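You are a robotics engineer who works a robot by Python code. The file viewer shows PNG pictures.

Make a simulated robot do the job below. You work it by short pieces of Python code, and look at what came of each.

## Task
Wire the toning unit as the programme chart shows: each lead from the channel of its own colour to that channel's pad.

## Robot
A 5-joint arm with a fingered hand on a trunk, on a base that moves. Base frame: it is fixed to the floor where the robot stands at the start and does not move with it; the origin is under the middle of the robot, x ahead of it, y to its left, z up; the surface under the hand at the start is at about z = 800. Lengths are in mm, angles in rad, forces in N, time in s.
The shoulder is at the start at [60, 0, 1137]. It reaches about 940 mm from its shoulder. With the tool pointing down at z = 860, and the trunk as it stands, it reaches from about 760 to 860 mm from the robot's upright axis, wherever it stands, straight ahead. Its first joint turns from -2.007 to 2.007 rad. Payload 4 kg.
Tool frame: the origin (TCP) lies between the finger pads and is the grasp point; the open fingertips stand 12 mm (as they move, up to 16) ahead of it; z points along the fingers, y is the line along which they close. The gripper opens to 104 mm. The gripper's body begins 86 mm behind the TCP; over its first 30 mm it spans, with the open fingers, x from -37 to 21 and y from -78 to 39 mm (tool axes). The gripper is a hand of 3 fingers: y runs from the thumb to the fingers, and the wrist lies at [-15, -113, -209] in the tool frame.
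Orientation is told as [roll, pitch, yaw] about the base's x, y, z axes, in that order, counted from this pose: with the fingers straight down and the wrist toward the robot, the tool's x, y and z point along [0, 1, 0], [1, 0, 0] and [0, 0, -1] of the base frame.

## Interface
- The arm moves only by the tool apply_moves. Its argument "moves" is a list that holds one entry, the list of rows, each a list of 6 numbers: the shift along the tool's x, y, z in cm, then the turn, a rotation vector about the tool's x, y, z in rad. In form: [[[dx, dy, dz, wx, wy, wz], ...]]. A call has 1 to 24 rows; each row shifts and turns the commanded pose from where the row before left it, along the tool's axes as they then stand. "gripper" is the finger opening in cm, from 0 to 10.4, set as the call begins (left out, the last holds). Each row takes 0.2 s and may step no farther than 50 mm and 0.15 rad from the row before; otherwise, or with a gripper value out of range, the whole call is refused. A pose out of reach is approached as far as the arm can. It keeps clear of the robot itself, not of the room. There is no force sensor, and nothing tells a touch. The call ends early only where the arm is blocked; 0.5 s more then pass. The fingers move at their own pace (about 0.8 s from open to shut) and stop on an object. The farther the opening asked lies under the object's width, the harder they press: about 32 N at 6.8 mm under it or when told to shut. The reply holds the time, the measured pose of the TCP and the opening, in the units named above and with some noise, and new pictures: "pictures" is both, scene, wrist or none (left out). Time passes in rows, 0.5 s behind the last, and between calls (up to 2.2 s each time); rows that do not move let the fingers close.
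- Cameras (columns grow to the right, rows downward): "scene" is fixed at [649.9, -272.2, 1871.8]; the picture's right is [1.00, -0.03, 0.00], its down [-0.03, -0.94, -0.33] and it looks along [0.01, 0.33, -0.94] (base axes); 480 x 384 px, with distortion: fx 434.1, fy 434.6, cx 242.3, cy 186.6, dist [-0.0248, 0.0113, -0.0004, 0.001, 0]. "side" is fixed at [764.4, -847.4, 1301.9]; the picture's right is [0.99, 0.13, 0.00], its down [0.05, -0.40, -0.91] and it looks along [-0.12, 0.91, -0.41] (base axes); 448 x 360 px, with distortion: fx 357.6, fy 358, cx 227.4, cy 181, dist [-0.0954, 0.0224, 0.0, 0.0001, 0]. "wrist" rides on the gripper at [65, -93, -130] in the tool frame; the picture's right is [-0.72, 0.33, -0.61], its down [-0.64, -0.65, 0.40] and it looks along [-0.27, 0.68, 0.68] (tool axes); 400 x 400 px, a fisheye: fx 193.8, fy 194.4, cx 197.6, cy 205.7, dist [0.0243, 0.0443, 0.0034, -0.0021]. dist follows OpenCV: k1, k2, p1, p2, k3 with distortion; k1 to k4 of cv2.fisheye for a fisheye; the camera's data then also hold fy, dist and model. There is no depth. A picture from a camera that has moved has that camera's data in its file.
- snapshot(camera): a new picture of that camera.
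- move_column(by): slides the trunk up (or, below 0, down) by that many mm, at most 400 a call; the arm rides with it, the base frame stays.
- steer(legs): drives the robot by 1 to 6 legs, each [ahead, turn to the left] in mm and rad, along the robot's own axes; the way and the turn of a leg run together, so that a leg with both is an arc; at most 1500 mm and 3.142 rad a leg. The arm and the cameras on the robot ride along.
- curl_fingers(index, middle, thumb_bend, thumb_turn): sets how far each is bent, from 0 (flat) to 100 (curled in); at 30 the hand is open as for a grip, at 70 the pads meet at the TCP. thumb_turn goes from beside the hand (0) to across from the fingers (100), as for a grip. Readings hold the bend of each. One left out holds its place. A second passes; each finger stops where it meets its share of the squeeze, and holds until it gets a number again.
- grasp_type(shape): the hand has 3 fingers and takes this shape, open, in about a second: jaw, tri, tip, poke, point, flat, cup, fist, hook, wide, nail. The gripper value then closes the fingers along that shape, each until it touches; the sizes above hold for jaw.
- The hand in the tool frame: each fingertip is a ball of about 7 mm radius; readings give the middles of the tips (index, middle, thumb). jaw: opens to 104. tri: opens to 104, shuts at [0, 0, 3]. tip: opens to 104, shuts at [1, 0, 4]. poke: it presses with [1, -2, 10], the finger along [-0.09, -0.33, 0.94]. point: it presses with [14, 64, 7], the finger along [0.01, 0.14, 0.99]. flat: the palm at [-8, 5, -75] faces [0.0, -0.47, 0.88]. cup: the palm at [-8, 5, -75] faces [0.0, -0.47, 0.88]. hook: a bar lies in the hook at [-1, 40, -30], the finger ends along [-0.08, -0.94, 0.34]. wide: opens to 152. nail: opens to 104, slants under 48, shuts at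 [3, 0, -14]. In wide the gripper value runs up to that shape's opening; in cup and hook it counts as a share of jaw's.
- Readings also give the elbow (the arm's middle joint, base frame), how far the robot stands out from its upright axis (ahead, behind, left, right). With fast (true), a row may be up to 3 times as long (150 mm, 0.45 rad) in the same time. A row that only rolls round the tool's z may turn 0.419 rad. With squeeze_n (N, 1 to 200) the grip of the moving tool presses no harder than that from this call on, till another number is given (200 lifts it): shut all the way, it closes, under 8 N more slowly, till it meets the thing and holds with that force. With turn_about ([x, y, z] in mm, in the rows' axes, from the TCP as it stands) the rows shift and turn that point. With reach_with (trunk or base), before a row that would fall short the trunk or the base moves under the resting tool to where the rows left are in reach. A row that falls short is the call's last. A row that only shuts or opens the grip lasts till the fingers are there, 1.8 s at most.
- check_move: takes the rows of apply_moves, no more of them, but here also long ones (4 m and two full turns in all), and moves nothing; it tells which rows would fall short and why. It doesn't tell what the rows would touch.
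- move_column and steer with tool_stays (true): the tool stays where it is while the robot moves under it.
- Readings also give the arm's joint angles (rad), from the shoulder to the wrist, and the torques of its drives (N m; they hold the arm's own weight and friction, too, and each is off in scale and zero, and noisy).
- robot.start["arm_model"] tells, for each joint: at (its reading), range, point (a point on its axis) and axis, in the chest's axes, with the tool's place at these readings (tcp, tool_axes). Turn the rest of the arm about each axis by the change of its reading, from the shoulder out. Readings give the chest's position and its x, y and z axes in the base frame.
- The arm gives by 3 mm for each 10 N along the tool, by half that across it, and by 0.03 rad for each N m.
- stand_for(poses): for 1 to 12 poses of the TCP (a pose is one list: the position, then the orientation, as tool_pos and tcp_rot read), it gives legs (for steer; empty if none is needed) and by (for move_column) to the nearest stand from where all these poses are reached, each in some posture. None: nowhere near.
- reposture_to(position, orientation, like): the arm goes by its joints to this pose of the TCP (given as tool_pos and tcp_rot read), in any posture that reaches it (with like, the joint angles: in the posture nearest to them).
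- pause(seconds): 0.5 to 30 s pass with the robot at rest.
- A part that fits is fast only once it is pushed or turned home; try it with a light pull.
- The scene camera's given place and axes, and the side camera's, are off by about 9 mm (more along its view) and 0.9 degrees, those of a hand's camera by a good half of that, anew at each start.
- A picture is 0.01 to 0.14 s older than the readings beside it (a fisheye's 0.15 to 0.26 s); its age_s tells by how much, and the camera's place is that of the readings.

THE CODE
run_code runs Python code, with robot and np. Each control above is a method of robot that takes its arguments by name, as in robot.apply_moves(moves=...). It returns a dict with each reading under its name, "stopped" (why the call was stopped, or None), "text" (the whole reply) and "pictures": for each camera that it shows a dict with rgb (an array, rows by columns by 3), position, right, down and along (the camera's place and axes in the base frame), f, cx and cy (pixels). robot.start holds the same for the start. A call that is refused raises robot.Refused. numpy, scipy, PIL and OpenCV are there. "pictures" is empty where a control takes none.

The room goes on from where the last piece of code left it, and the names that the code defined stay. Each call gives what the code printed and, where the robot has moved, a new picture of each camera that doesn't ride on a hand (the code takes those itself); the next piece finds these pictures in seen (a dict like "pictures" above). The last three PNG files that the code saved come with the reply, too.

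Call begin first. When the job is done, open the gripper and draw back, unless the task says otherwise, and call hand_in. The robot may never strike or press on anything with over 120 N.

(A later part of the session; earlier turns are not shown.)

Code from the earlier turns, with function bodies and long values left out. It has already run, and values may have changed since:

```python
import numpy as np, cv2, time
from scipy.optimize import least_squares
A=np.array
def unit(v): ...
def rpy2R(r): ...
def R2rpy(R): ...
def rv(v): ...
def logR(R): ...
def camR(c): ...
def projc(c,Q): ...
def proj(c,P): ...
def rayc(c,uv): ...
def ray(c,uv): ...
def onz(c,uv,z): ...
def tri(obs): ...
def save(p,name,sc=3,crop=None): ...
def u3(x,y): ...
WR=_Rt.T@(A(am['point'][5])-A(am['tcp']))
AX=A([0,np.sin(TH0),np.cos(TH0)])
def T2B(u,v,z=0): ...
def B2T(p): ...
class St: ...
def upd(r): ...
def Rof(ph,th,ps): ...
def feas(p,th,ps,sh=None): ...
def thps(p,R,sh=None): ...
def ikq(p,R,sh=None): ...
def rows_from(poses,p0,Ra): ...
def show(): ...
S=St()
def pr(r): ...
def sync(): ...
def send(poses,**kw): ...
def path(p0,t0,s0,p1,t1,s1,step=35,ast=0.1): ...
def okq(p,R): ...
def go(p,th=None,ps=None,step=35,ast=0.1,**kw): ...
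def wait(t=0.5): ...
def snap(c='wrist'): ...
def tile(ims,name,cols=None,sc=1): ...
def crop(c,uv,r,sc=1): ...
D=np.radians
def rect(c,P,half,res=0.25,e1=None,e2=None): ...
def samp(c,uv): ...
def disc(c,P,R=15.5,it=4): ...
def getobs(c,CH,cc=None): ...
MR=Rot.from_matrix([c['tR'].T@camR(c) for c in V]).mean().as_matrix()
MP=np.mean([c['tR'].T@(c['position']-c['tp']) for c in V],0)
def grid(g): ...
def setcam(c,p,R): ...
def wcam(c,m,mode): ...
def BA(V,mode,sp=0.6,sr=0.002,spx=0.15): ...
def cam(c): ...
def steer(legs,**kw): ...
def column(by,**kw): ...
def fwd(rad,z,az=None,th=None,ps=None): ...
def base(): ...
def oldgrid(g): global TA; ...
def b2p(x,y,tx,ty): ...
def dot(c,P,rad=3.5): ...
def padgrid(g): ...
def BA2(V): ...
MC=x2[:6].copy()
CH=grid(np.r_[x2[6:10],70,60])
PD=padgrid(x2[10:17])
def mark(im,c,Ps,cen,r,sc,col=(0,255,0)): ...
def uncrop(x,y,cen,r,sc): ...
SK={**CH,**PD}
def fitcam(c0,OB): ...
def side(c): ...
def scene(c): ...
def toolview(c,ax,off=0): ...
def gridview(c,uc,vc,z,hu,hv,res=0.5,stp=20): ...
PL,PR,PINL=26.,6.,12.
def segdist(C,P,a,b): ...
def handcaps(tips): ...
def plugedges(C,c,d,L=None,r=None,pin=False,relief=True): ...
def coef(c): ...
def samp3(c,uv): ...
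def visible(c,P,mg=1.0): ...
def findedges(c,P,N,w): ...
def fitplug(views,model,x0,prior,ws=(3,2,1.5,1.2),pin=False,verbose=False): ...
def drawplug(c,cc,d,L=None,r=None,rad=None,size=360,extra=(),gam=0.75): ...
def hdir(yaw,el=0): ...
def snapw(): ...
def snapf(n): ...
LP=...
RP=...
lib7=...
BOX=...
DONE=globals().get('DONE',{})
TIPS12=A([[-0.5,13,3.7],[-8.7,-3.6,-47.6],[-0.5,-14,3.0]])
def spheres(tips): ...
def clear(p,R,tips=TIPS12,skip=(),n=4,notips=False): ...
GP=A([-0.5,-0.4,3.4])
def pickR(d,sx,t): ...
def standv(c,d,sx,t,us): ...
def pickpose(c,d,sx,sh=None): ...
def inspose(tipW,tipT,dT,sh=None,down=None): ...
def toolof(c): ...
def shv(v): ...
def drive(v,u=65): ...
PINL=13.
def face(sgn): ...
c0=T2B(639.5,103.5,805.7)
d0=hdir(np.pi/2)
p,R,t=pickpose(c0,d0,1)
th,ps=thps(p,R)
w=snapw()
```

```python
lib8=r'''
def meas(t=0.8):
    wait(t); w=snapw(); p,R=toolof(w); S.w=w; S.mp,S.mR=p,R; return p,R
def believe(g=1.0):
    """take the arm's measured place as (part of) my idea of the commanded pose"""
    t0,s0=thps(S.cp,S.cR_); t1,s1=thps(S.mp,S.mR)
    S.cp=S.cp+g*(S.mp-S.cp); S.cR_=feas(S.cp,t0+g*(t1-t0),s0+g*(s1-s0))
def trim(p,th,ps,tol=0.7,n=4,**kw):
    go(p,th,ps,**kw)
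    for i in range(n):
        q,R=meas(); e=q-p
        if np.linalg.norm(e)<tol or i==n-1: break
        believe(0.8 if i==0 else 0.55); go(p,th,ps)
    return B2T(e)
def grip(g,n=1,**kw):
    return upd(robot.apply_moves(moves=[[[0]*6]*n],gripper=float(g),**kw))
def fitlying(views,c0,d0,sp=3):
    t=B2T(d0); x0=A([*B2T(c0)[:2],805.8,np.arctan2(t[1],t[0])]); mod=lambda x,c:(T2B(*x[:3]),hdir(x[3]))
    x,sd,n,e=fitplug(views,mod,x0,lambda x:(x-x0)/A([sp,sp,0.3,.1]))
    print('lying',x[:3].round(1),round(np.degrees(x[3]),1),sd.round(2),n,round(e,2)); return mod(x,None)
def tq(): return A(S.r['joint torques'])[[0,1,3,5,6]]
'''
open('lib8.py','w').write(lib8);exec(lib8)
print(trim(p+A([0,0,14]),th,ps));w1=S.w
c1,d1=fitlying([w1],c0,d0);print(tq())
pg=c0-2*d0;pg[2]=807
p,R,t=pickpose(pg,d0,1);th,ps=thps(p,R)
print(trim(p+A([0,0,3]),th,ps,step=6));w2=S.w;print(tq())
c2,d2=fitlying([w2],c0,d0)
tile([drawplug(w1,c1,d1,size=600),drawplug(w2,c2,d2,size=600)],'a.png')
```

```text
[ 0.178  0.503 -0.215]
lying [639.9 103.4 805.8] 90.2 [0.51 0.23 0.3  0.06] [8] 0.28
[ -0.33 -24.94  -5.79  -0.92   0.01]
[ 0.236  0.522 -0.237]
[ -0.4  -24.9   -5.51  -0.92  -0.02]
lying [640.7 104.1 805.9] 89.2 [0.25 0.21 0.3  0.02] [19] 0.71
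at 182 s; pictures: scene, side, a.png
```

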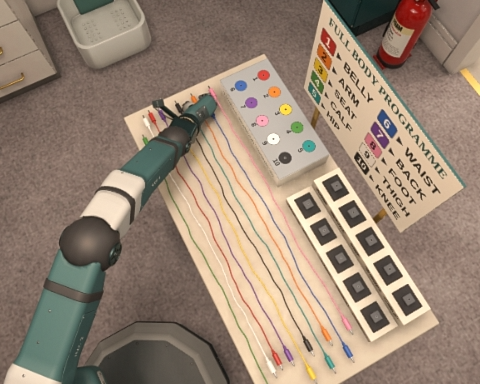

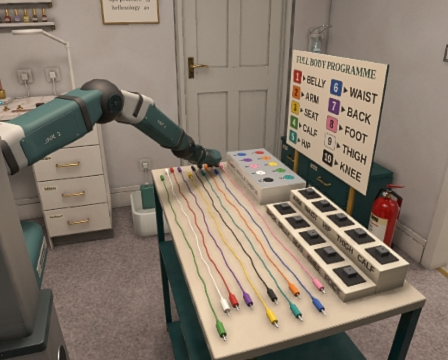

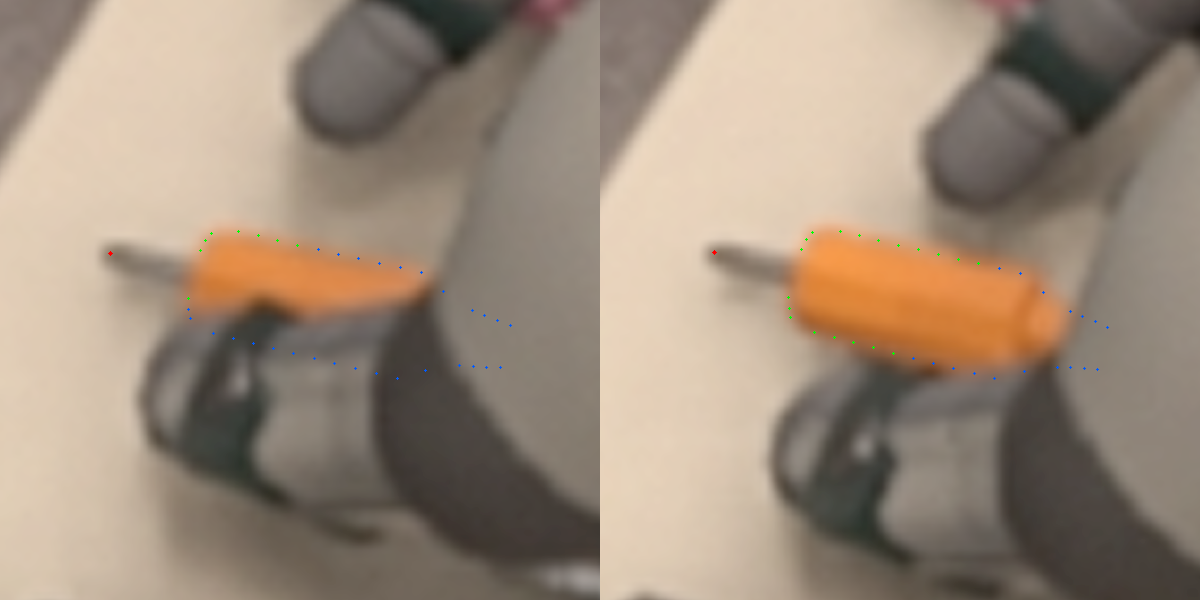

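```python
pg=(c0+c2)/2-2*d0;pg[2]=807
p,R,t=pickpose(pg,d0,1);th,ps=thps(p,R)
print(trim(p,th,ps,step=2,n=2));print(tq(),S.r['fingertips'])
r=grip(0,1,squeeze_n=12);meas();w3=S.w;print(S.r['width'],S.r['fingertips'],B2T(S.mp-p),tq())
r=grip(0,1,squeeze_n=200);meas();w4=S.w;print(S.r['width'],S.r['fingertips'],B2T(S.mp-p),tq())
go(p+A([0,0,30]),step=8);meas();w5=S.w;print(S.r['width'],S.r['fingertips'],tq())
cT=R.T@((c0+c2)/2-p);dT=R.T@d0
tile([drawplug(w,w['tp']+w['tR']@cT,w['tR']@dT,size=500) for w in(w3,w4,w5)],'a.png')
```

```text
[-0.099 -0.426  1.308]
[ -0.45 -20.8   -3.74  -0.06  -0.11] [[1.1, 16.9, 4.0], [-7.8, -4.2, -49.7], [1.1, -17.3, 2.1]]
14.3 [[0.5, 11.5, 3.0], [-7.8, -2.2, -57.9], [1.6, -10.1, 2.5]] [-1.188 -0.588  1.515] [ -0.22 -21.72  -4.33  -0.27  -0.05]
10.8 [[2.0, 7.9, 2.2], [-8.2, -1.9, -59.4], [-0.5, -8.3, 1.1]] [-1.073  0.579  1.419] [  1.63 -19.19  -3.12   0.36  -0.15]
0.1 [[4.5, -9.3, -2.4], [-8.7, -1.6, -50.4], [-6.2, 8.8, -3.1]] [ -0.35 -24.52  -5.73  -0.91   0.02]
at 190 s; pictures: scene, side, a.png
```

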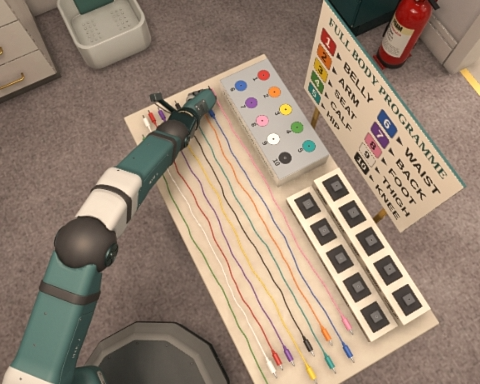

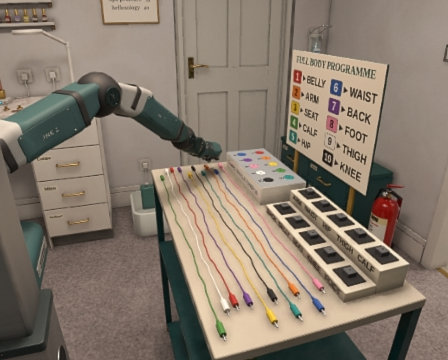

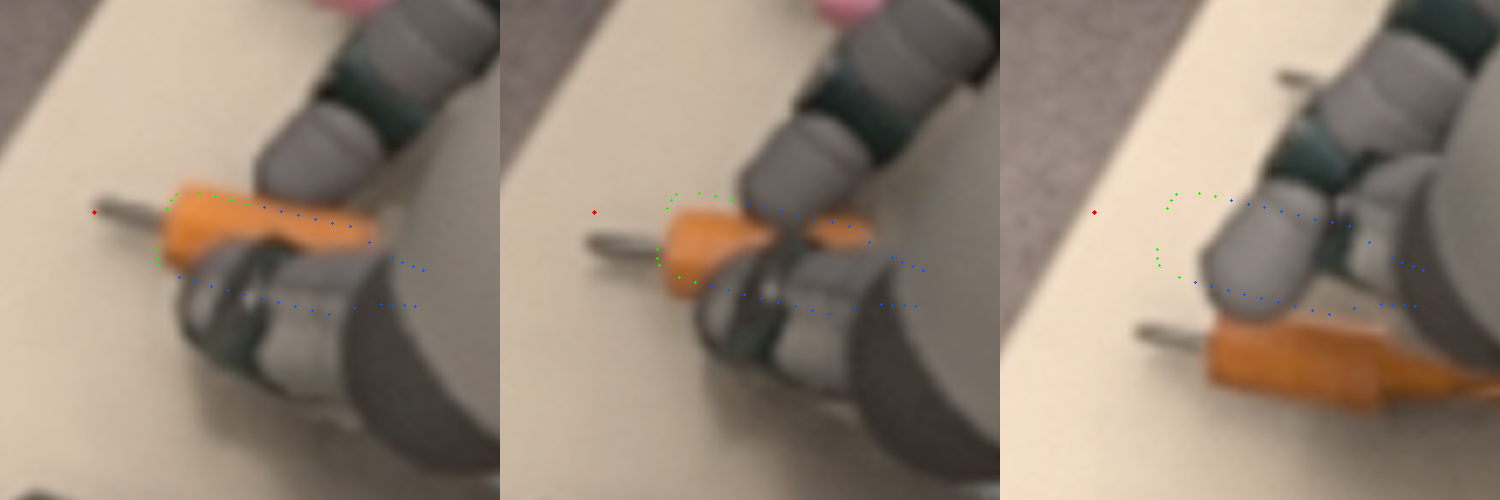

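```python
grip(2.6,4);meas();print(S.r['width'],S.r['fingertips'],tq())
go(p+A([0,0,6]),step=8);meas();w1=S.w
c1,d1=fitlying([w1],c0,d0)
tile([drawplug(w1,c1,d1,size=600)],'a.png')
print(B2T(S.mp-p),S.r['fingertips'],tq())
```

```text
26.3 [[-0.3, 20.0, 4.3], [-8.4, -3.5, -46.7], [0.4, -20.9, 2.3]] [ -0.39 -24.83  -5.68  -0.9   -0.02]
lying [641.3 104.7 805.8] 95.4 [0.28 0.22 0.3  0.03] [15] 0.54
[-0.006  1.413  6.075] [[-0.3, 20.0, 4.3], [-8.4, -3.5, -46.7], [0.4, -20.9, 2.3]] [ -0.31 -24.81  -5.64  -0.91   0.02]
at 194 s; pictures: scene, side, a.png
```

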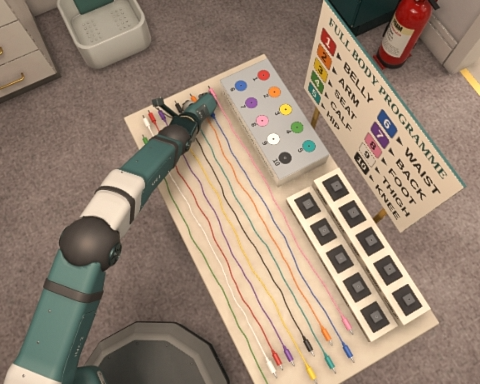

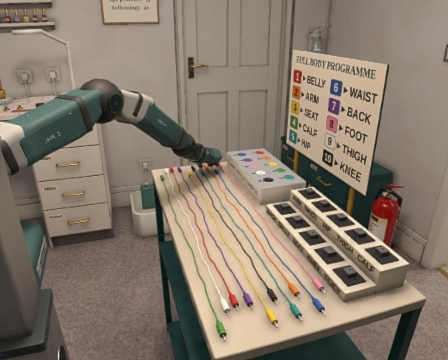

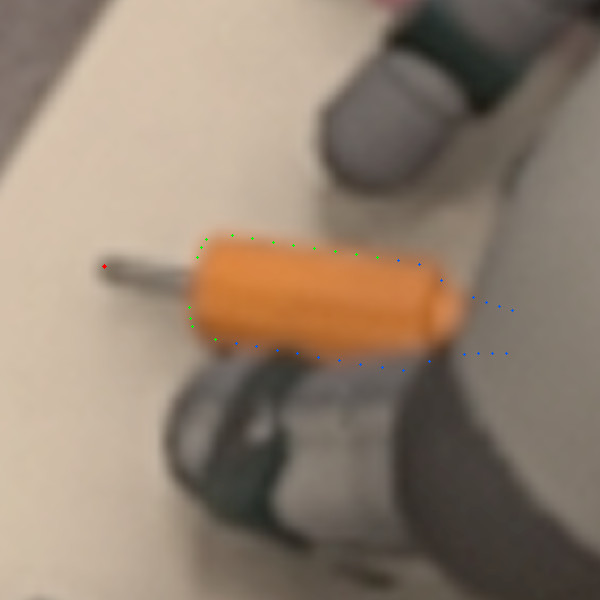

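```python
def tipsW(): return B2T(S.mp+A(S.r['fingertips'])[[0,2]]@S.mR.T)
pg=c1-2*d1;pg[2]=807;d=unit(d0+d1)
p,R,t=pickpose(pg,d,1);th,ps=thps(p,R);print(np.degrees(t))
print(trim(p+A([0,0,5]),th,ps))
for h in (4,3,2,1,0):
    go(p+A([0,0,h]),th,ps);meas(0.5);print(h,B2T(S.mp-p).round(1),S.r['fingertips'],tipsW()[:,2].round(1),tq())
r=grip(0,1,squeeze_n=8);meas();w3=S.w;print(S.r['width'],S.r['fingertips'],B2T(S.mp-p),tq())
go(p+A([0,0,30]),step=6);meas();w5=S.w;print(S.r['width'],S.r['fingertips'],tq())
cT=R.T@(c1-p);dT=R.T@d
tile([drawplug(w,w['tp']+w['tR']@cT,w['tR']@dT,size=500) for w in(w3,w5)],'a.png')
```

```text
39.8467625011153
[-0.222  0.443  0.385]
4 [-0.4 -0.4  2.9] [[-0.3, 20.0, 4.3], [-8.4, -3.5, -46.7], [0.4, -20.9, 2.3]] [809.4 811.4] [ -0.5  -25.3   -5.69  -0.88   0.04]
3 [-1.8  1.   3.3] [[-0.3, 20.0, 4.3], [-8.4, -3.5, -46.7], [0.4, -20.9, 2.3]] [809.7 811.7] [ -0.46 -25.14  -5.78  -0.89   0.02]
2 [-0.8  0.7  2. ] [[-0.3, 20.0, 4.3], [-8.4, -3.5, -46.7], [0.4, -20.9, 2.3]] [808.4 810.5] [ -0.82 -23.57  -5.16  -0.61  -0.03]
1 [-1.1  0.6  2.2] [[-0.3, 20.0, 4.3], [-8.4, -3.5, -46.7], [0.4, -19.8, 3.3]] [808.6 810. ] [ -1.5  -21.62  -4.59  -0.37  -0.08]
0 [-1.2  1.1 -0. ] [[1.0, 10.3, 0.7], [-9.3, -3.4, -49.8], [1.9, -11.8, 0.6]] [810.  810.7] [  0.14 -23.46  -5.07  -0.66  -0.06]
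13.9 [[1.2, 10.2, 3.7], [-9.1, -2.9, -58.6], [2.0, -11.3, 2.0]] [-0.25  -0.084  1.259] [ -0.5  -22.14  -4.7   -0.42  -0.08]
0.0 [[2.2, 2.9, 3.1], [-8.8, -4.6, -49.3], [0.2, -7.2, 3.4]] [ -0.24 -24.93  -5.93  -0.88  -0.02]
at 208 s; pictures: scene, side, a.png
```

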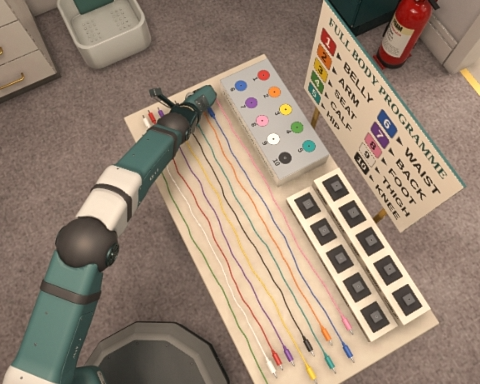

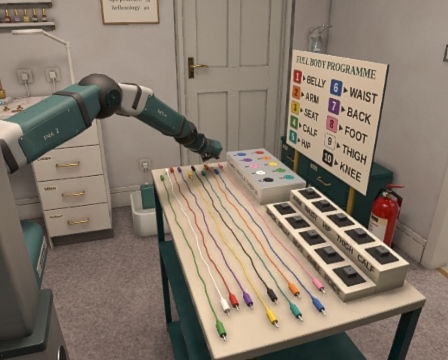

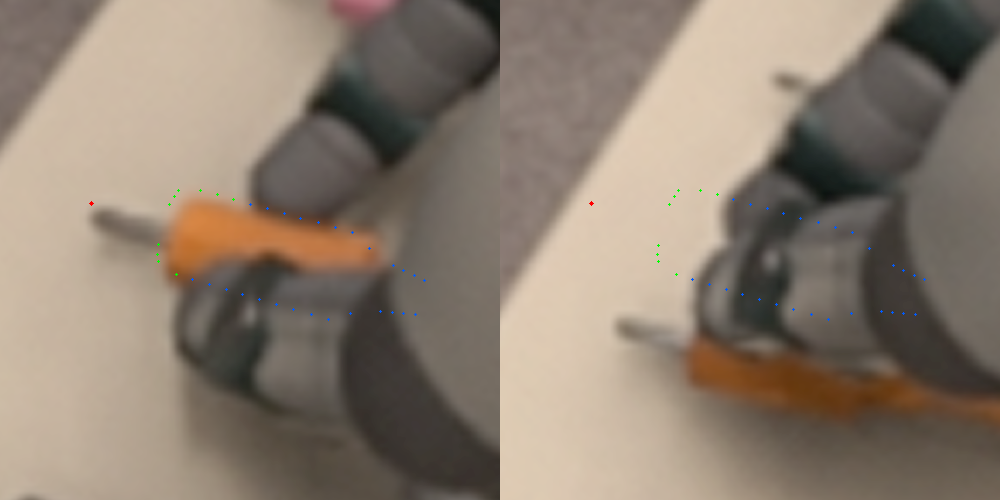

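```python
grip(2.6,3);go(S.cp+A([0,0,120]))
fwd(480,1120,D(-14),D(45),D(-28));wait(1);show()
ims=[];NV={}
def toolview2(c,ax=0,off=0):
    R=c['tR']; e2=R[:,1] if ax==0 else R[:,0]
    P=c['tp']+R@A([0,0,-35.])+R[:,ax]*off
    im,G=rect(c,P,(55,65),0.25,-R[:,2],-e2); im=np.clip(255*(im/255.)**0.6,0,255).astype(np.uint8)
    for k in range(-80,20,10):
        y=int((k+90)/0.25);im[y,::3]=(0,255,255) if k==0 else (0,120,255);cv2.putText(im,str(k),(2,y-2),0,0.4,(255,0,0))
    for k in range(-60,70,10):
        x=int((k+65)/0.25);im[::3,x]=(0,255,255) if k==0 else (0,120,255);cv2.putText(im,str(k),(x+2,12),0,0.4,(255,0,0))
    for t in c['tips']: cv2.circle(im,(int((t[1]+65)/.25),int((t[2]+90)/.25)),3,(0,255,0),-1)
    return im
for sh,gs in (('nail',(4.5,2.2,1.2,0.4)),('jaw',(1.2,)),('tip',(1.2,))):
    upd(robot.grasp_type(shape=sh))
    for g in gs:
        grip(g,4);wait(.5);c=snapf('side');NV[sh,g]=c;ims.append(toolview2(c));print(sh,g,S.r['width'],S.r['bend'],S.r['fingertips'])
print(c['tR'].T@unit(c['tp']-c['position']))
tile(ims,'a.png',3)
```

```text
t 217.2 T [ 528.9 -604.6 1118.4] th,ps [ 44.9 -27.7] w 23.8 q [ 1.822 -0.129  2.049  0.438 -0.485] chz 1056.7 stop None
nail 4.5 44.0 [61.0, 93.0, 40.0, 100.0] [[1.3, 30.4, -12.7], [-8.9, -3.9, -47.2], [0.5, -30.4, -14.7]]
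nail 2.2 22.5 [72.0, 93.0, 50.0, 100.0] [[2.4, 19.4, -14.3], [-8.6, -4.2, -48.6], [2.0, -19.1, -14.8]]
nail 1.2 11.9 [73.0, 93.0, 50.0, 100.0] [[2.4, 14.4, -13.2], [-9.7, -4.4, -47.4], [3.4, -13.6, -14.8]]
nail 0.4 3.9 [75.0, 93.0, 50.0, 100.0] [[3.9, 8.5, -13.0], [-8.7, -3.1, -47.0], [2.4, -10.6, -14.9]]
jaw 1.2 12.7 [66.0, 66.0, 65.0, 100.0] [[5.2, 13.4, 4.2], [-11.7, 12.5, 4.5], [0.2, -13.8, 2.0]]
tip 1.2 12.0 [64.0, 93.0, 65.0, 100.0] [[1.1, 13.5, 3.7], [-9.4, -4.0, -46.8], [0.0, -14.0, 3.9]]
[0.891 0.449 0.064]
at 236 s; pictures: scene, side, a.png
```

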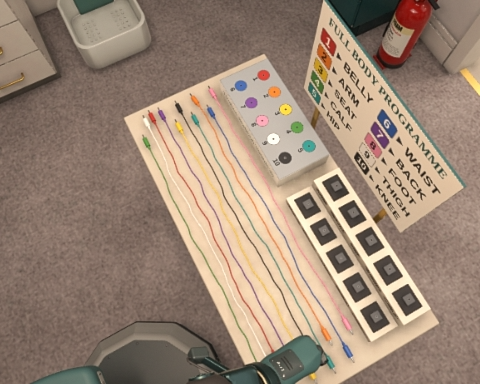

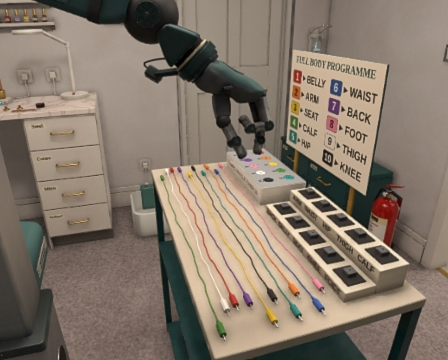

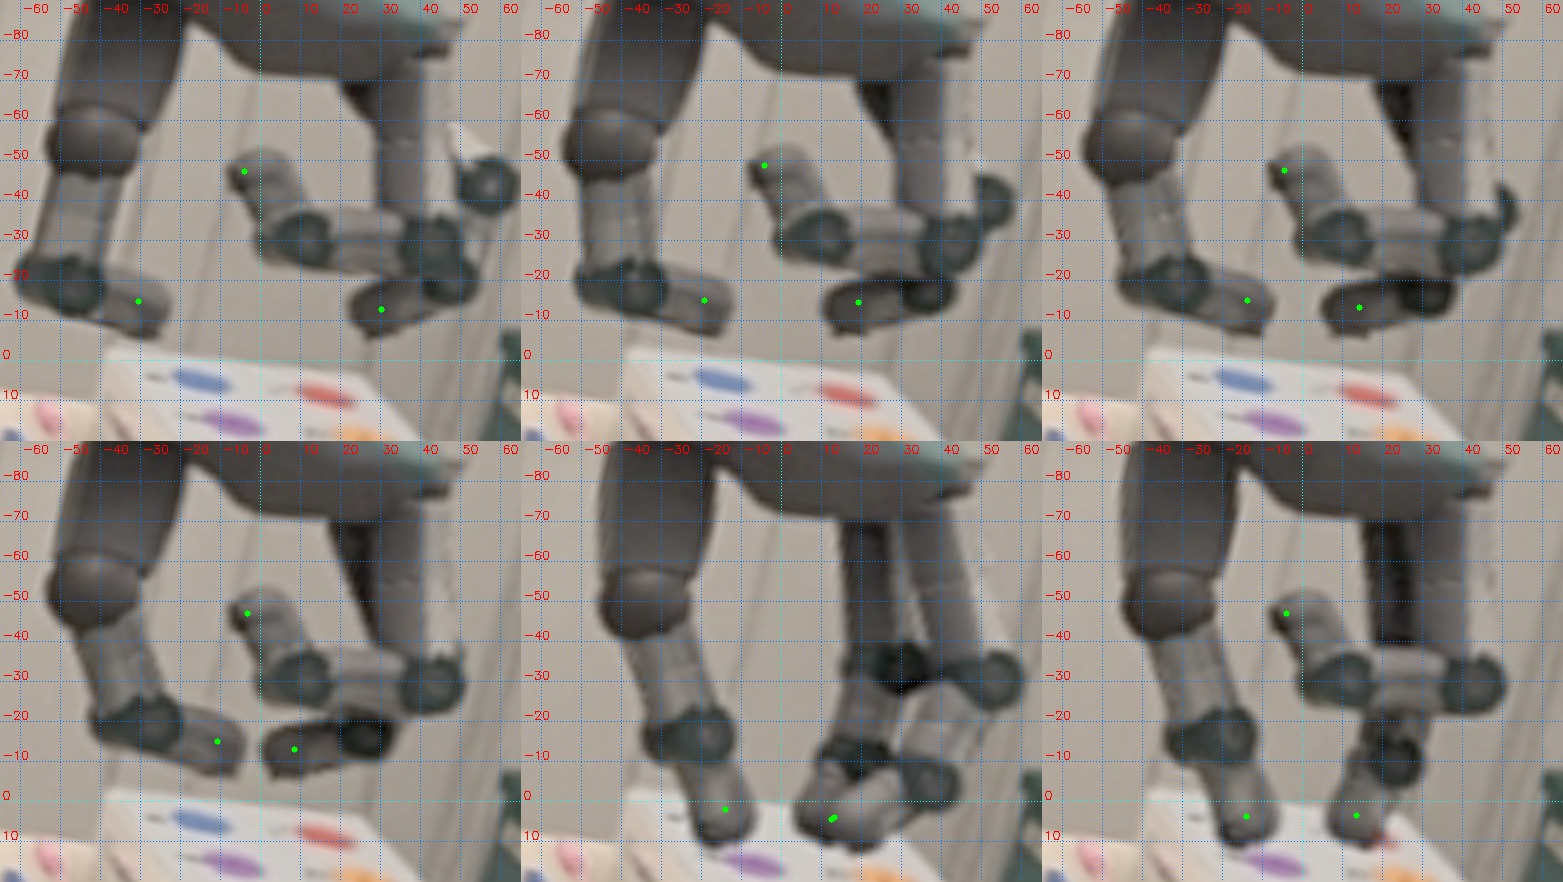

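```python
fwd(500,1120,D(-14),D(45),D(-55));wait(.5)
ims=[]
for sh in ('tip','nail'):
    upd(robot.grasp_type(shape=sh));grip(1.2,3)
    for f in (3,8,16):
        grip(0,1,squeeze_n=f);wait(1);c=snapf('side');ims.append(toolview2(c));print(sh,f,S.r['width'],S.r['bend'],S.r['fingertips'])
    grip(2,3)
print(c['tR'].T@unit(c['tp']-c['position']))
tile(ims,'a.png',3)
```

```text
tip 3 0.0 [70.0, 97.0, 70.0, 100.0] [[1.9, 6.0, 4.0], [-9.2, -3.4, -53.5], [0.3, -4.2, 3.7]]
tip 8 0.0 [70.0, 100.0, 70.0, 100.0] [[1.7, 4.8, 3.9], [-9.1, -2.3, -57.5], [0.6, -4.2, 3.0]]
tip 16 0.0 [70.0, 100.0, 70.0, 100.0] [[3.0, 5.2, 3.4], [-9.1, -2.3, -57.5], [-1.7, -3.2, 2.8]]
nail 3 0.0 [76.0, 97.0, 50.0, 100.0] [[4.1, 3.7, -14.2], [-8.2, -4.4, -53.0], [2.4, -7.2, -16.0]]
nail 8 0.0 [77.0, 100.0, 50.0, 100.0] [[3.7, 2.9, -15.3], [-9.5, -2.9, -58.3], [2.4, -8.3, -15.7]]
nail 16 0.0 [77.0, 100.0, 50.0, 100.0] [[4.9, 2.9, -14.3], [-9.5, -2.9, -58.3], [2.0, -7.3, -15.5]]
[ 0.603  0.787 -0.129]
at 258 s; pictures: scene, side, a.png
```

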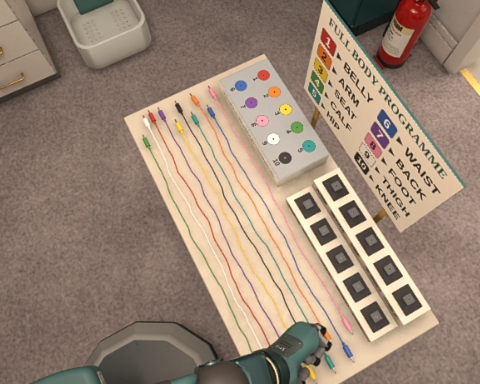

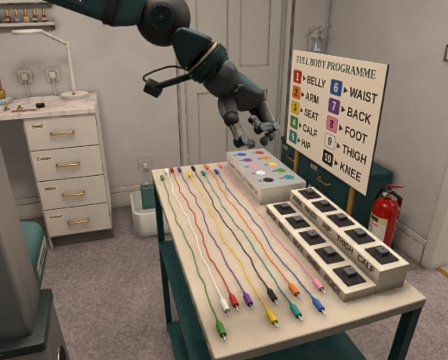

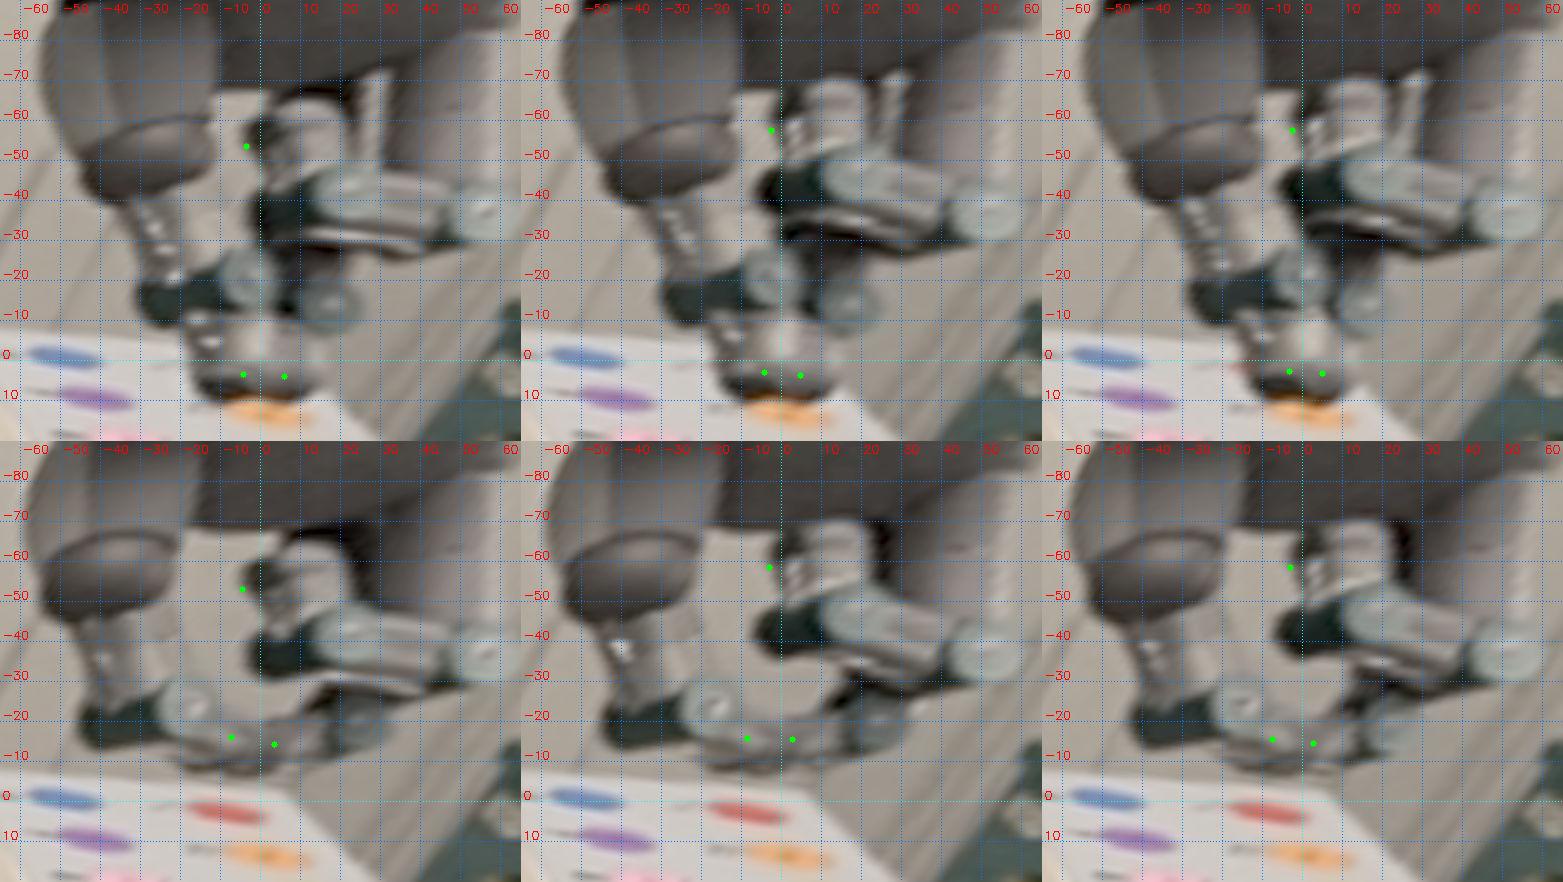

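```python
upd(robot.grasp_type(shape='tip'));grip(2.2,3)
fwd(520,1000,D(30),D(45),D(30))
drive(standv(c0,d0,1,D(25),65));print(base(),B2T(S.sh))
p,R,t=pickpose(c0,d0,1);th,ps=thps(p,R);print(np.degrees([t,th,ps]))
fwd(600,900,D(34),th,ps)
trim(p+A([0,0,40])-25*d0,th,ps,n=2);wa=S.w
trim(p+A([0,0,18])-15*d0,th,ps,n=2);wb=S.w
c1,d1=fitlying([wa,wb],c1,d1)
tile([drawplug(w,c1,d1,size=500) for w in(wa,wb)],'a.png');print(S.r['fingertips'])
```

```text
[  62.501 -313.298    1.59 ] [  61.37  -253.309 1057.594]
[24.454 43.366 37.076]
lying [640.9 104.  806. ] 97.4 [0.18 0.13 0.3  0.01] [28, 26] 0.77
[[0.2, 17.4, 4.4], [-9.2, -3.9, -46.6], [0.5, -19.3, 3.3]]
at 273 s; pictures: scene, side, a.png
```

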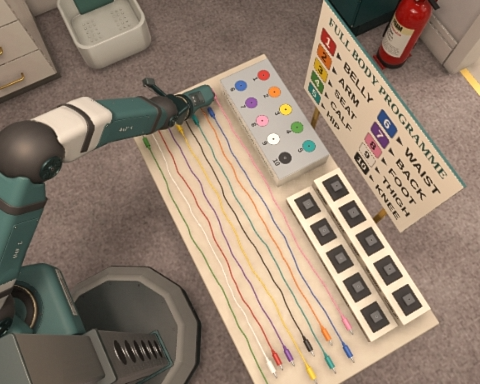

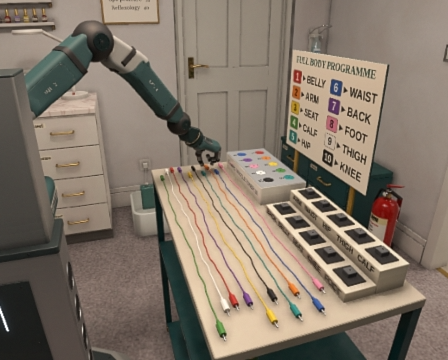

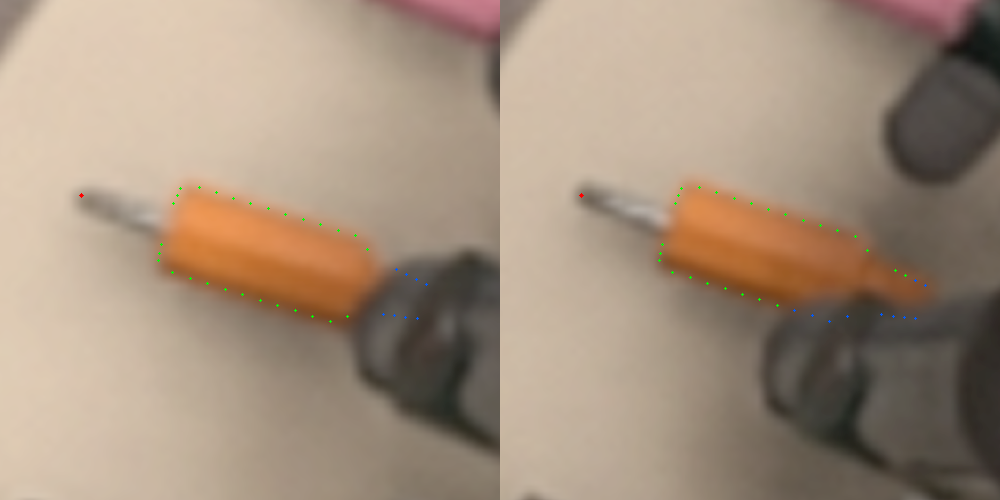

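```python
pg=c1-1*d1;pg[2]=807
p,R,t=pickpose(pg,d1,1);th,ps=thps(p,R);print(np.degrees(t))
go(p+A([0,0,15]),th,ps);print(trim(p+A([0,0,4]),th,ps,step=5));t0=tq()
for h in (3,2,1,0,-1,-2):
    go(p+A([0,0,h]),th,ps);meas(0.5);print(h,B2T(S.mp-p).round(1),S.r['fingertips'],tipsW()[:,2].round(1),tq()-t0)
    if tq()[3]-t0[3]>0.15: break
W_=[]
r=grip(0,1,squeeze_n=5);meas();W_.append(S.w);print(S.r['width'],S.r['fingertips'],tipsW()[:,2].round(1),tq()-t0)
for h in (2,5,10):
    go(p+A([0,0,h]),step=6);meas(.5);W_.append(S.w);print(h,S.r['width'],S.r['fingertips'],tipsW()[:,2].round(1),tq()-t0)
cT=R.T@(c1-p);dT=R.T@d1
tile([drawplug(w,w['tp']+w['tR']@cT,w['tR']@dT,size=400) for w in W_],'a.png')
```

```text
17.435550987112137
[0.161 0.857 0.685]
3 [0.2 0.9 4.7] [[0.2, 17.4, 4.4], [-9.6, -3.0, -46.5], [0.5, -19.3, 3.3]] [811.  812.1] [-0.15 -0.1  -0.09  0.03  0.02]
2 [-0.  -0.1  2.8] [[0.2, 17.4, 4.4], [-8.9, -3.0, -47.3], [0.5, -19.3, 3.3]] [809.1 810.2] [-0.15 -0.11 -0.04 -0.02 -0.02]
1 [ 1.1 -0.2  1.6] [[0.2, 17.4, 4.4], [-9.2, -3.1, -46.2], [0.5, -19.3, 3.3]] [807.9 809. ] [-0.27  0.49  0.19  0.11 -0.01]
0 [1.  0.  1.6] [[0.2, 17.4, 4.4], [-9.2, -3.1, -46.2], [0.5, -19.3, 3.3]] [807.8 809. ] [-0.01  1.73  0.75  0.28 -0.06]
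7.5 [[0.6, 9.2, 4.1], [-8.1, -2.6, -57.3], [0.9, -13.1, 2.9]] [808.6 809.8] [ 0.08  2.2   0.77  0.25 -0.05]
2 6.2 [[1.0, 10.3, 3.9], [-8.4, -2.9, -54.0], [0.2, -12.3, 3.1]] [809.4 809.9] [-0.24 -0.42 -0.09 -0.05  0.01]
5 6.2 [[1.0, 10.3, 3.9], [-8.4, -2.9, -54.0], [0.2, -12.3, 3.1]] [812.5 813.1] [-0.31  0.   -0.04 -0.06 -0.01]
10 6.2 [[1.0, 10.3, 3.9], [-8.4, -2.9, -54.0], [0.2, -12.3, 3.1]] [817.9 818.4] [-0.18 -0.03 -0.25 -0.05  0.  ]
at 289 s; pictures: scene, side, a.png
```

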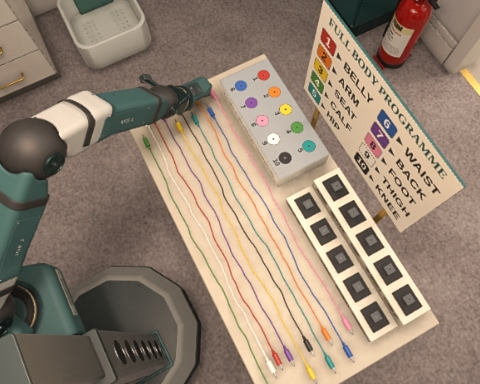

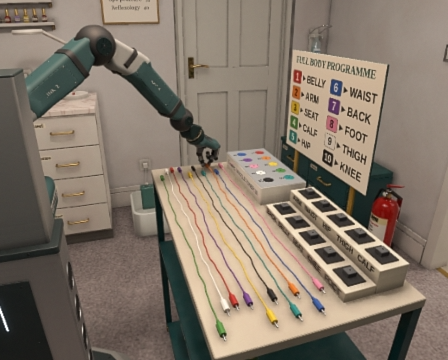

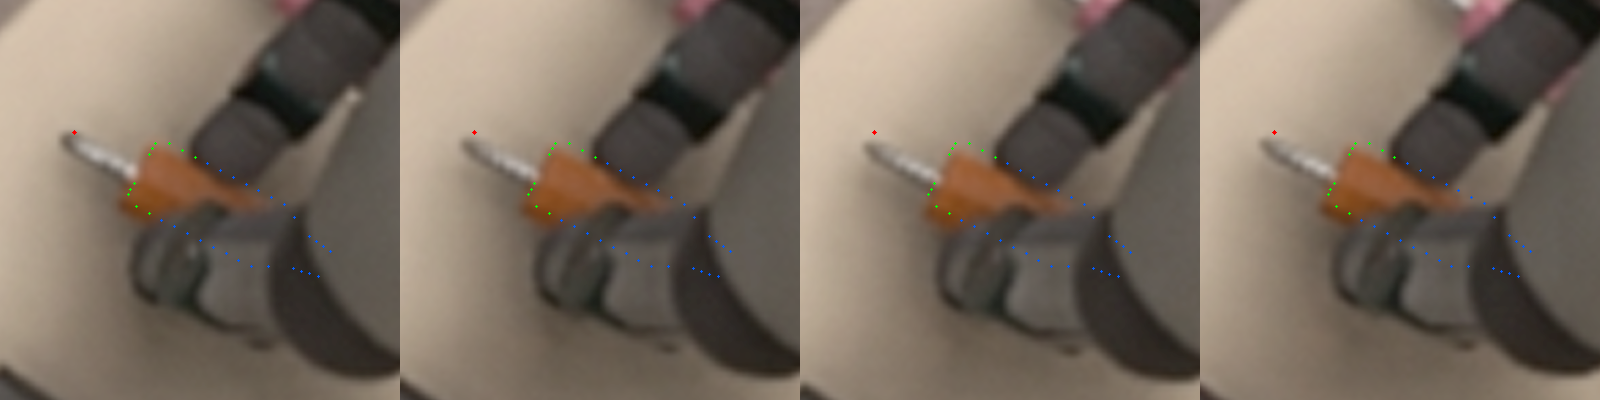

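```python
W_=[]
meas(5);W_.append(S.w);print(S.r['width'],S.r['fingertips'])
for f in (7,10,14):
    grip(0,1,squeeze_n=f);meas(3);W_.append(S.w);print(f,S.r['width'],S.r['fingertips'])
    if S.r['width']<1: break
tile([drawplug(w,w['tp']+w['tR']@cT,w['tR']@dT,size=400) for w in W_],'a.png')
```

```text
6.6 [[1.0, 10.3, 3.9], [-8.4, -2.9, -54.0], [0.2, -12.3, 3.1]]
7 5.5 [[1.0, 10.3, 3.9], [-8.4, -2.9, -54.0], [0.4, -13.7, 2.5]]
10 5.6 [[1.0, 10.3, 4.5], [-8.0, -3.2, -55.0], [0.7, -11.8, 3.1]]
14 4.8 [[1.3, 8.0, 4.4], [-8.0, -3.5, -57.8], [1.1, -11.5, 3.2]]
at 304 s; pictures: scene, side, a.png
```

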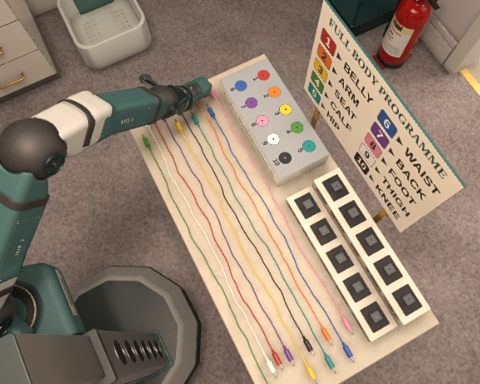

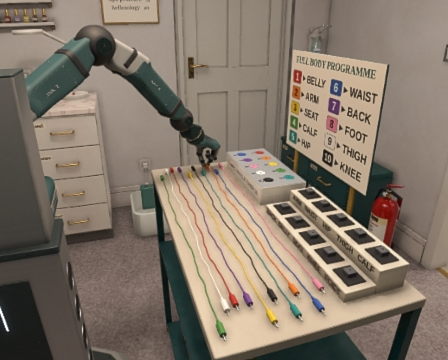

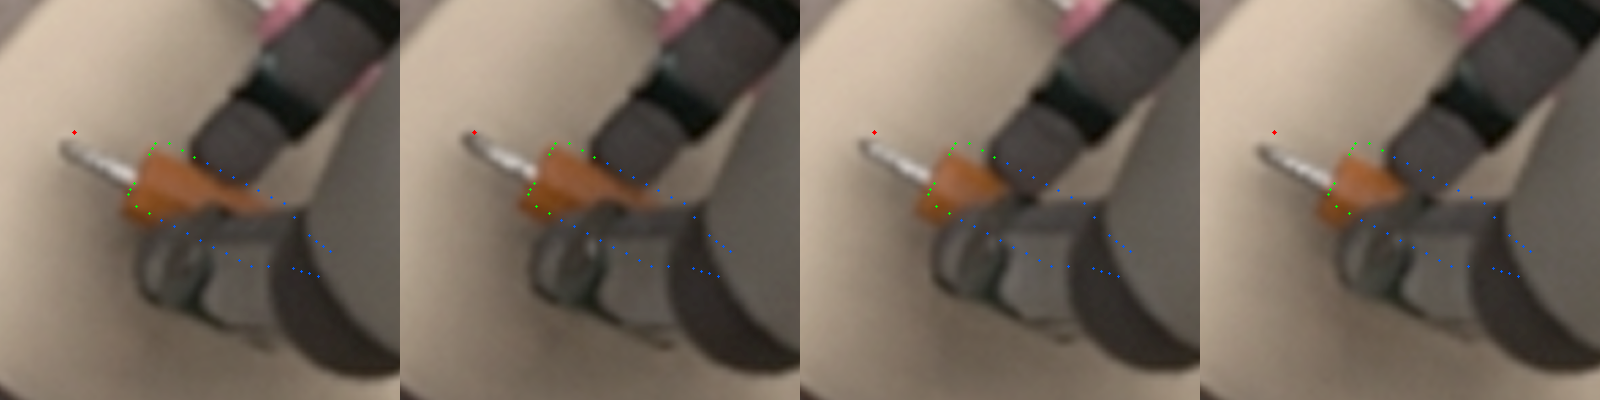

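```python
def dof(x): return A([np.cos(x[3])*np.cos(x[4]),np.sin(x[4]),np.sin(x[3])*np.cos(x[4])])
def fithand(views,x0,sp=(2,1,2,.12,.08),pin=True,ws=(3,2,1.5,1.2),mid=True):
    x0=A(x0,float); mod=lambda x,c:(c['tp']+c['tR']@x[:3],c['tR']@dof(x))
    tp=views[0]['tips']; m=(tp[0]+tp[2])/2
    def prior(x):
        d=dof(x); e=(m-x[:3])-((m-x[:3])@d)*d; n=unit(tp[0]-tp[2]); n=unit(n-(n@d)*d)
        return np.r_[(x-x0)/A(sp),[(e@n)/0.7] if mid else []]
    x,sd,n,e=fitplug(views,mod,x0,prior,ws=ws,pin=pin)
    d=dof(x); off=m-x[:3]
    print('hand c',x[:3].round(1),'tilt,yaw',np.degrees(x[3:]).round(1),'tip',(x[:3]+26*d).round(1),'along %.1f off %.1f'%(off@d,np.linalg.norm(off-(off@d)*d)),'sd',sd[:3].round(2),np.degrees(sd[3:]).round(1),n,round(e,2))
    return x
def fixw(c):
    c['tp'],c['tR']=toolof(c); return c
def look(t=0.8):
    meas(t); w=fixw(S.w); o=[w]
    for n in ('side','scene'):
        c=snapf(n); c['tp'],c['tR']=w['tp'],w['tR']; o.append(c)
    return o
def drawhand(c,x,**k): return drawplug(c,c['tp']+c['tR']@x[:3],c['tR']@dof(x),**k)
grip(0,1,squeeze_n=6)
L0=look();x=fithand(L0[:1],[*cT,t,0],sp=(3,2,3,.15,.1))
go(p+A([0,-0,70])-30*d1,step=15);L1=look();x1=fithand(L1[:1],x,sp=(3,2,3,.15,.1))
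go(T2B(660,30,930),D(55),D(-45),step=20,ast=0.07);L2=look();x2_=fithand(L2[:1],x1,sp=(3,2,3,.15,.1));print(S.r['width'],S.r['fingertips'])
tile([drawhand(L0[0],x),drawhand(L1[0],x1),drawhand(L2[0],x2_),drawhand(L2[1],x2_,rad=30),drawhand(L2[2],x2_,rad=30)],'a.png',3);save(L2[0],'b.png',2)
```

```text
hand c [-0.6 -1.4  8.5] tilt,yaw [15.3  2.5] tip [24.5 -0.3 15.4] along 0.5 off 4.9 sd [0.66 0.63 1.24] [6.1 3.5] [14] 0.67
hand c [-0.6 -1.4  8.7] tilt,yaw [17.7  0.7] tip [24.2 -1.1 16.6] along 0.3 off 5.1 sd [0.65 0.61 1.21] [5.1 3.4] [16] 0.44
hand c [-0.4 -2.3  7.5] tilt,yaw [18.5 -0.5] tip [24.3 -2.5 15.7] along -0.5 off 4.1 sd [0.52 0.57 1.01] [4.8 2.9] [18] 0.53
5.9 [[1.5, 7.6, 4.3], [-9.8, -2.8, -54.0], [-0.6, -12.3, 2.6]]
at 313 s; pictures: scene, side, a.png, b.png
```

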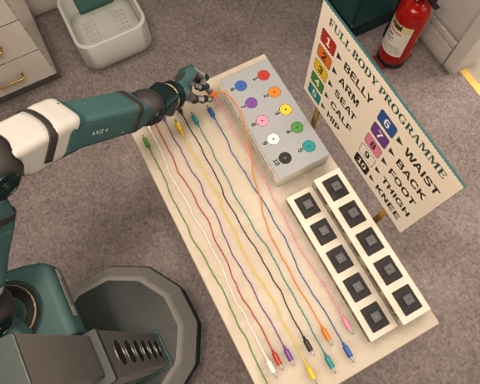

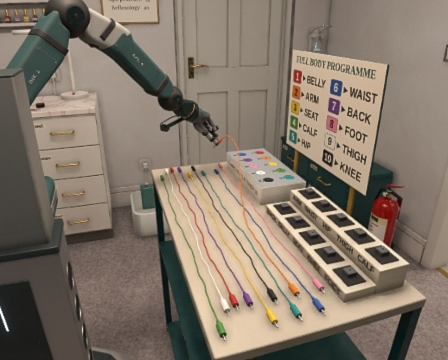

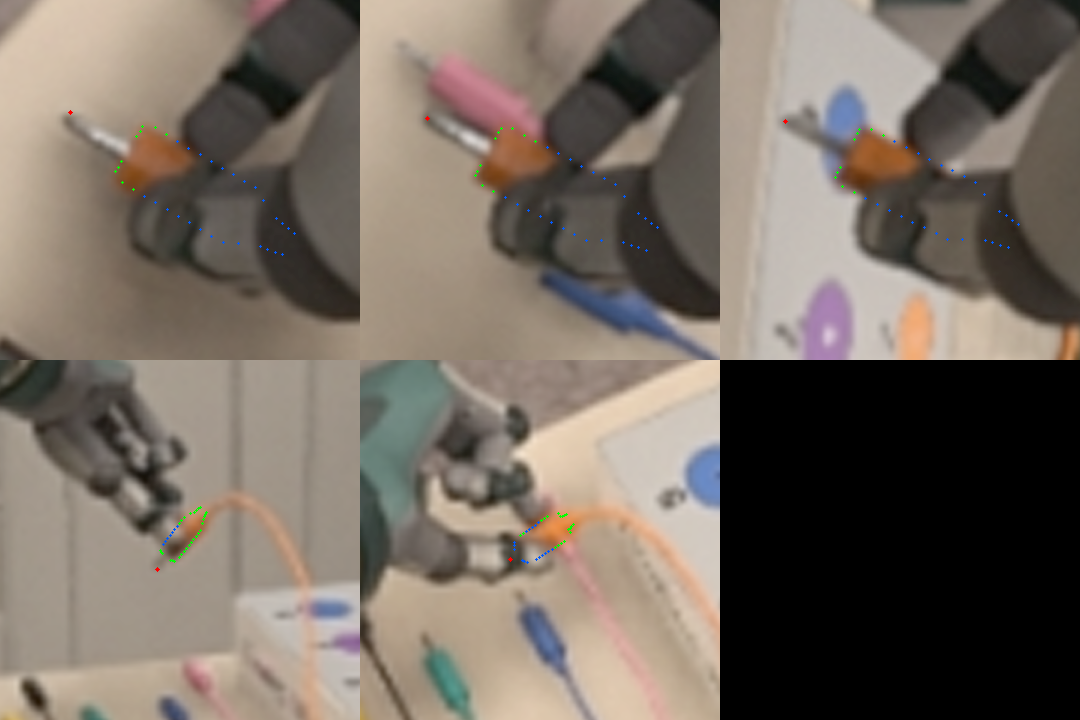

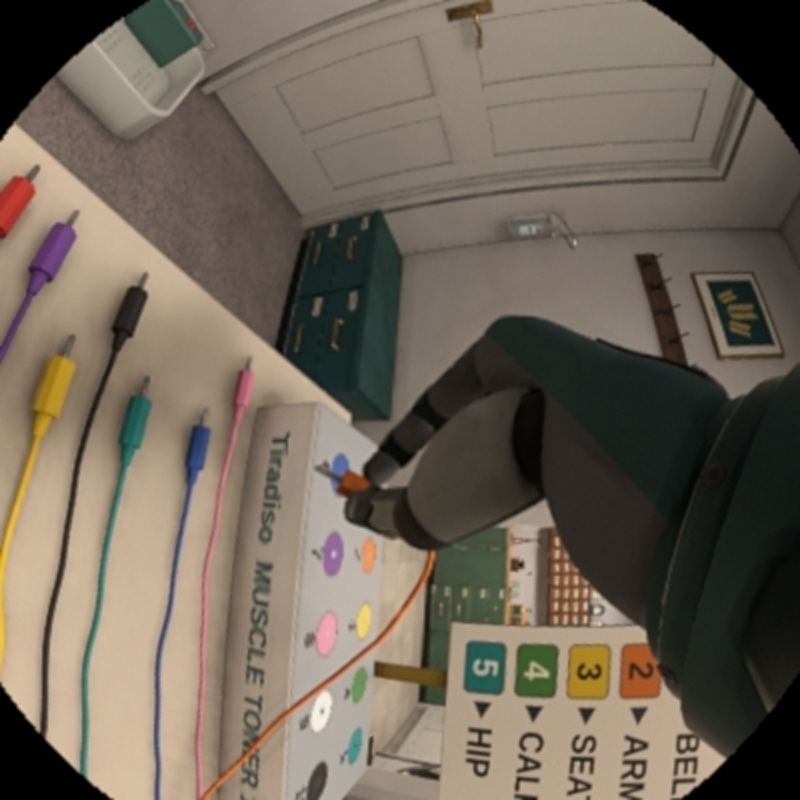

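```python
x=fithand([L0[0],L1[0]]+L2,x2_,sp=(3,2,3,.15,.1))
def tipof(x): return x[:3]+(PL/2+PINL)*dof(x)
TP=A(S.r['fingertips'])
for h in (15,0,-13):
    p,R,th,ps=inspose(CH[2]+A([0,0,h]),tipof(x),dof(x));print(h,np.degrees([th,ps]),ikq(p,R),clear(p,R,TP,n=4))
p,R,th,ps=inspose(CH[2]+A([0,0,50]),tipof(x),dof(x))
go(T2B(720,10,950),th,ps,step=20,ast=0.07);go(p,th,ps,step=20)
p,R,th,ps=inspose(CH[2]+A([0,0,15]),tipof(x),dof(x));print(trim(p,th,ps,step=12))
L3=look(0.5);x3=fithand(L3,x,sp=(2,1.5,2,.1,.08))
tile([drawhand(L3[0],x3,extra=[CH[2]],size=500),drawhand(L3[1],x3,rad=25,extra=[CH[2]],size=500),drawhand(L3[2],x3,rad=25,extra=[CH[2]],size=500)],'a.png',3);save(L3[0],'b.png',2)
```

```text
hand c [-1.1 -1.5  8.4] tilt,yaw [10.9 -4.8] tip [24.3 -3.6 13.3] along 1.4 off 4.8 sd [0.15 0.29 0.35] [1.7 1.3] [14, 16, 18, 27, 16] 0.6
15 [ 84.237 -79.603] (array([ 1.231,  1.051,  1.393, -0.772, -1.389]), np.float64(580.4053132684551)) [(29.5, 'unit', 5), (37.2, 'table', 14), (66.6, 'chart', 3), (96.2, 'post1', 3)]
0 [ 84.237 -79.603] (array([ 1.231,  1.084,  1.377, -0.79 , -1.389]), np.float64(583.4635822779999)) [(14.5, 'unit', 5), (22.2, 'table', 14), (73.7, 'chart', 3), (96.2, 'post1', 3)]
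-13 [ 84.237 -79.603] (array([ 1.231,  1.114,  1.361, -0.804, -1.389]), np.float64(586.4116183442959)) [(1.5, 'unit', 5), (9.2, 'table', 14), (81.4, 'chart', 3), (96.2, 'post1', 3)]
[-0.57   0.182 -0.226]
hand c [-0.7 -1.8  8. ] tilt,yaw [12.5 -2.5] tip [24.7 -2.9 13.7] along 1.0 off 4.7 sd [0.17 0.34 0.25] [1.4 1.6] [18, 27, 20] 0.56
at 323 s; pictures: scene, side, a.png, b.png
```

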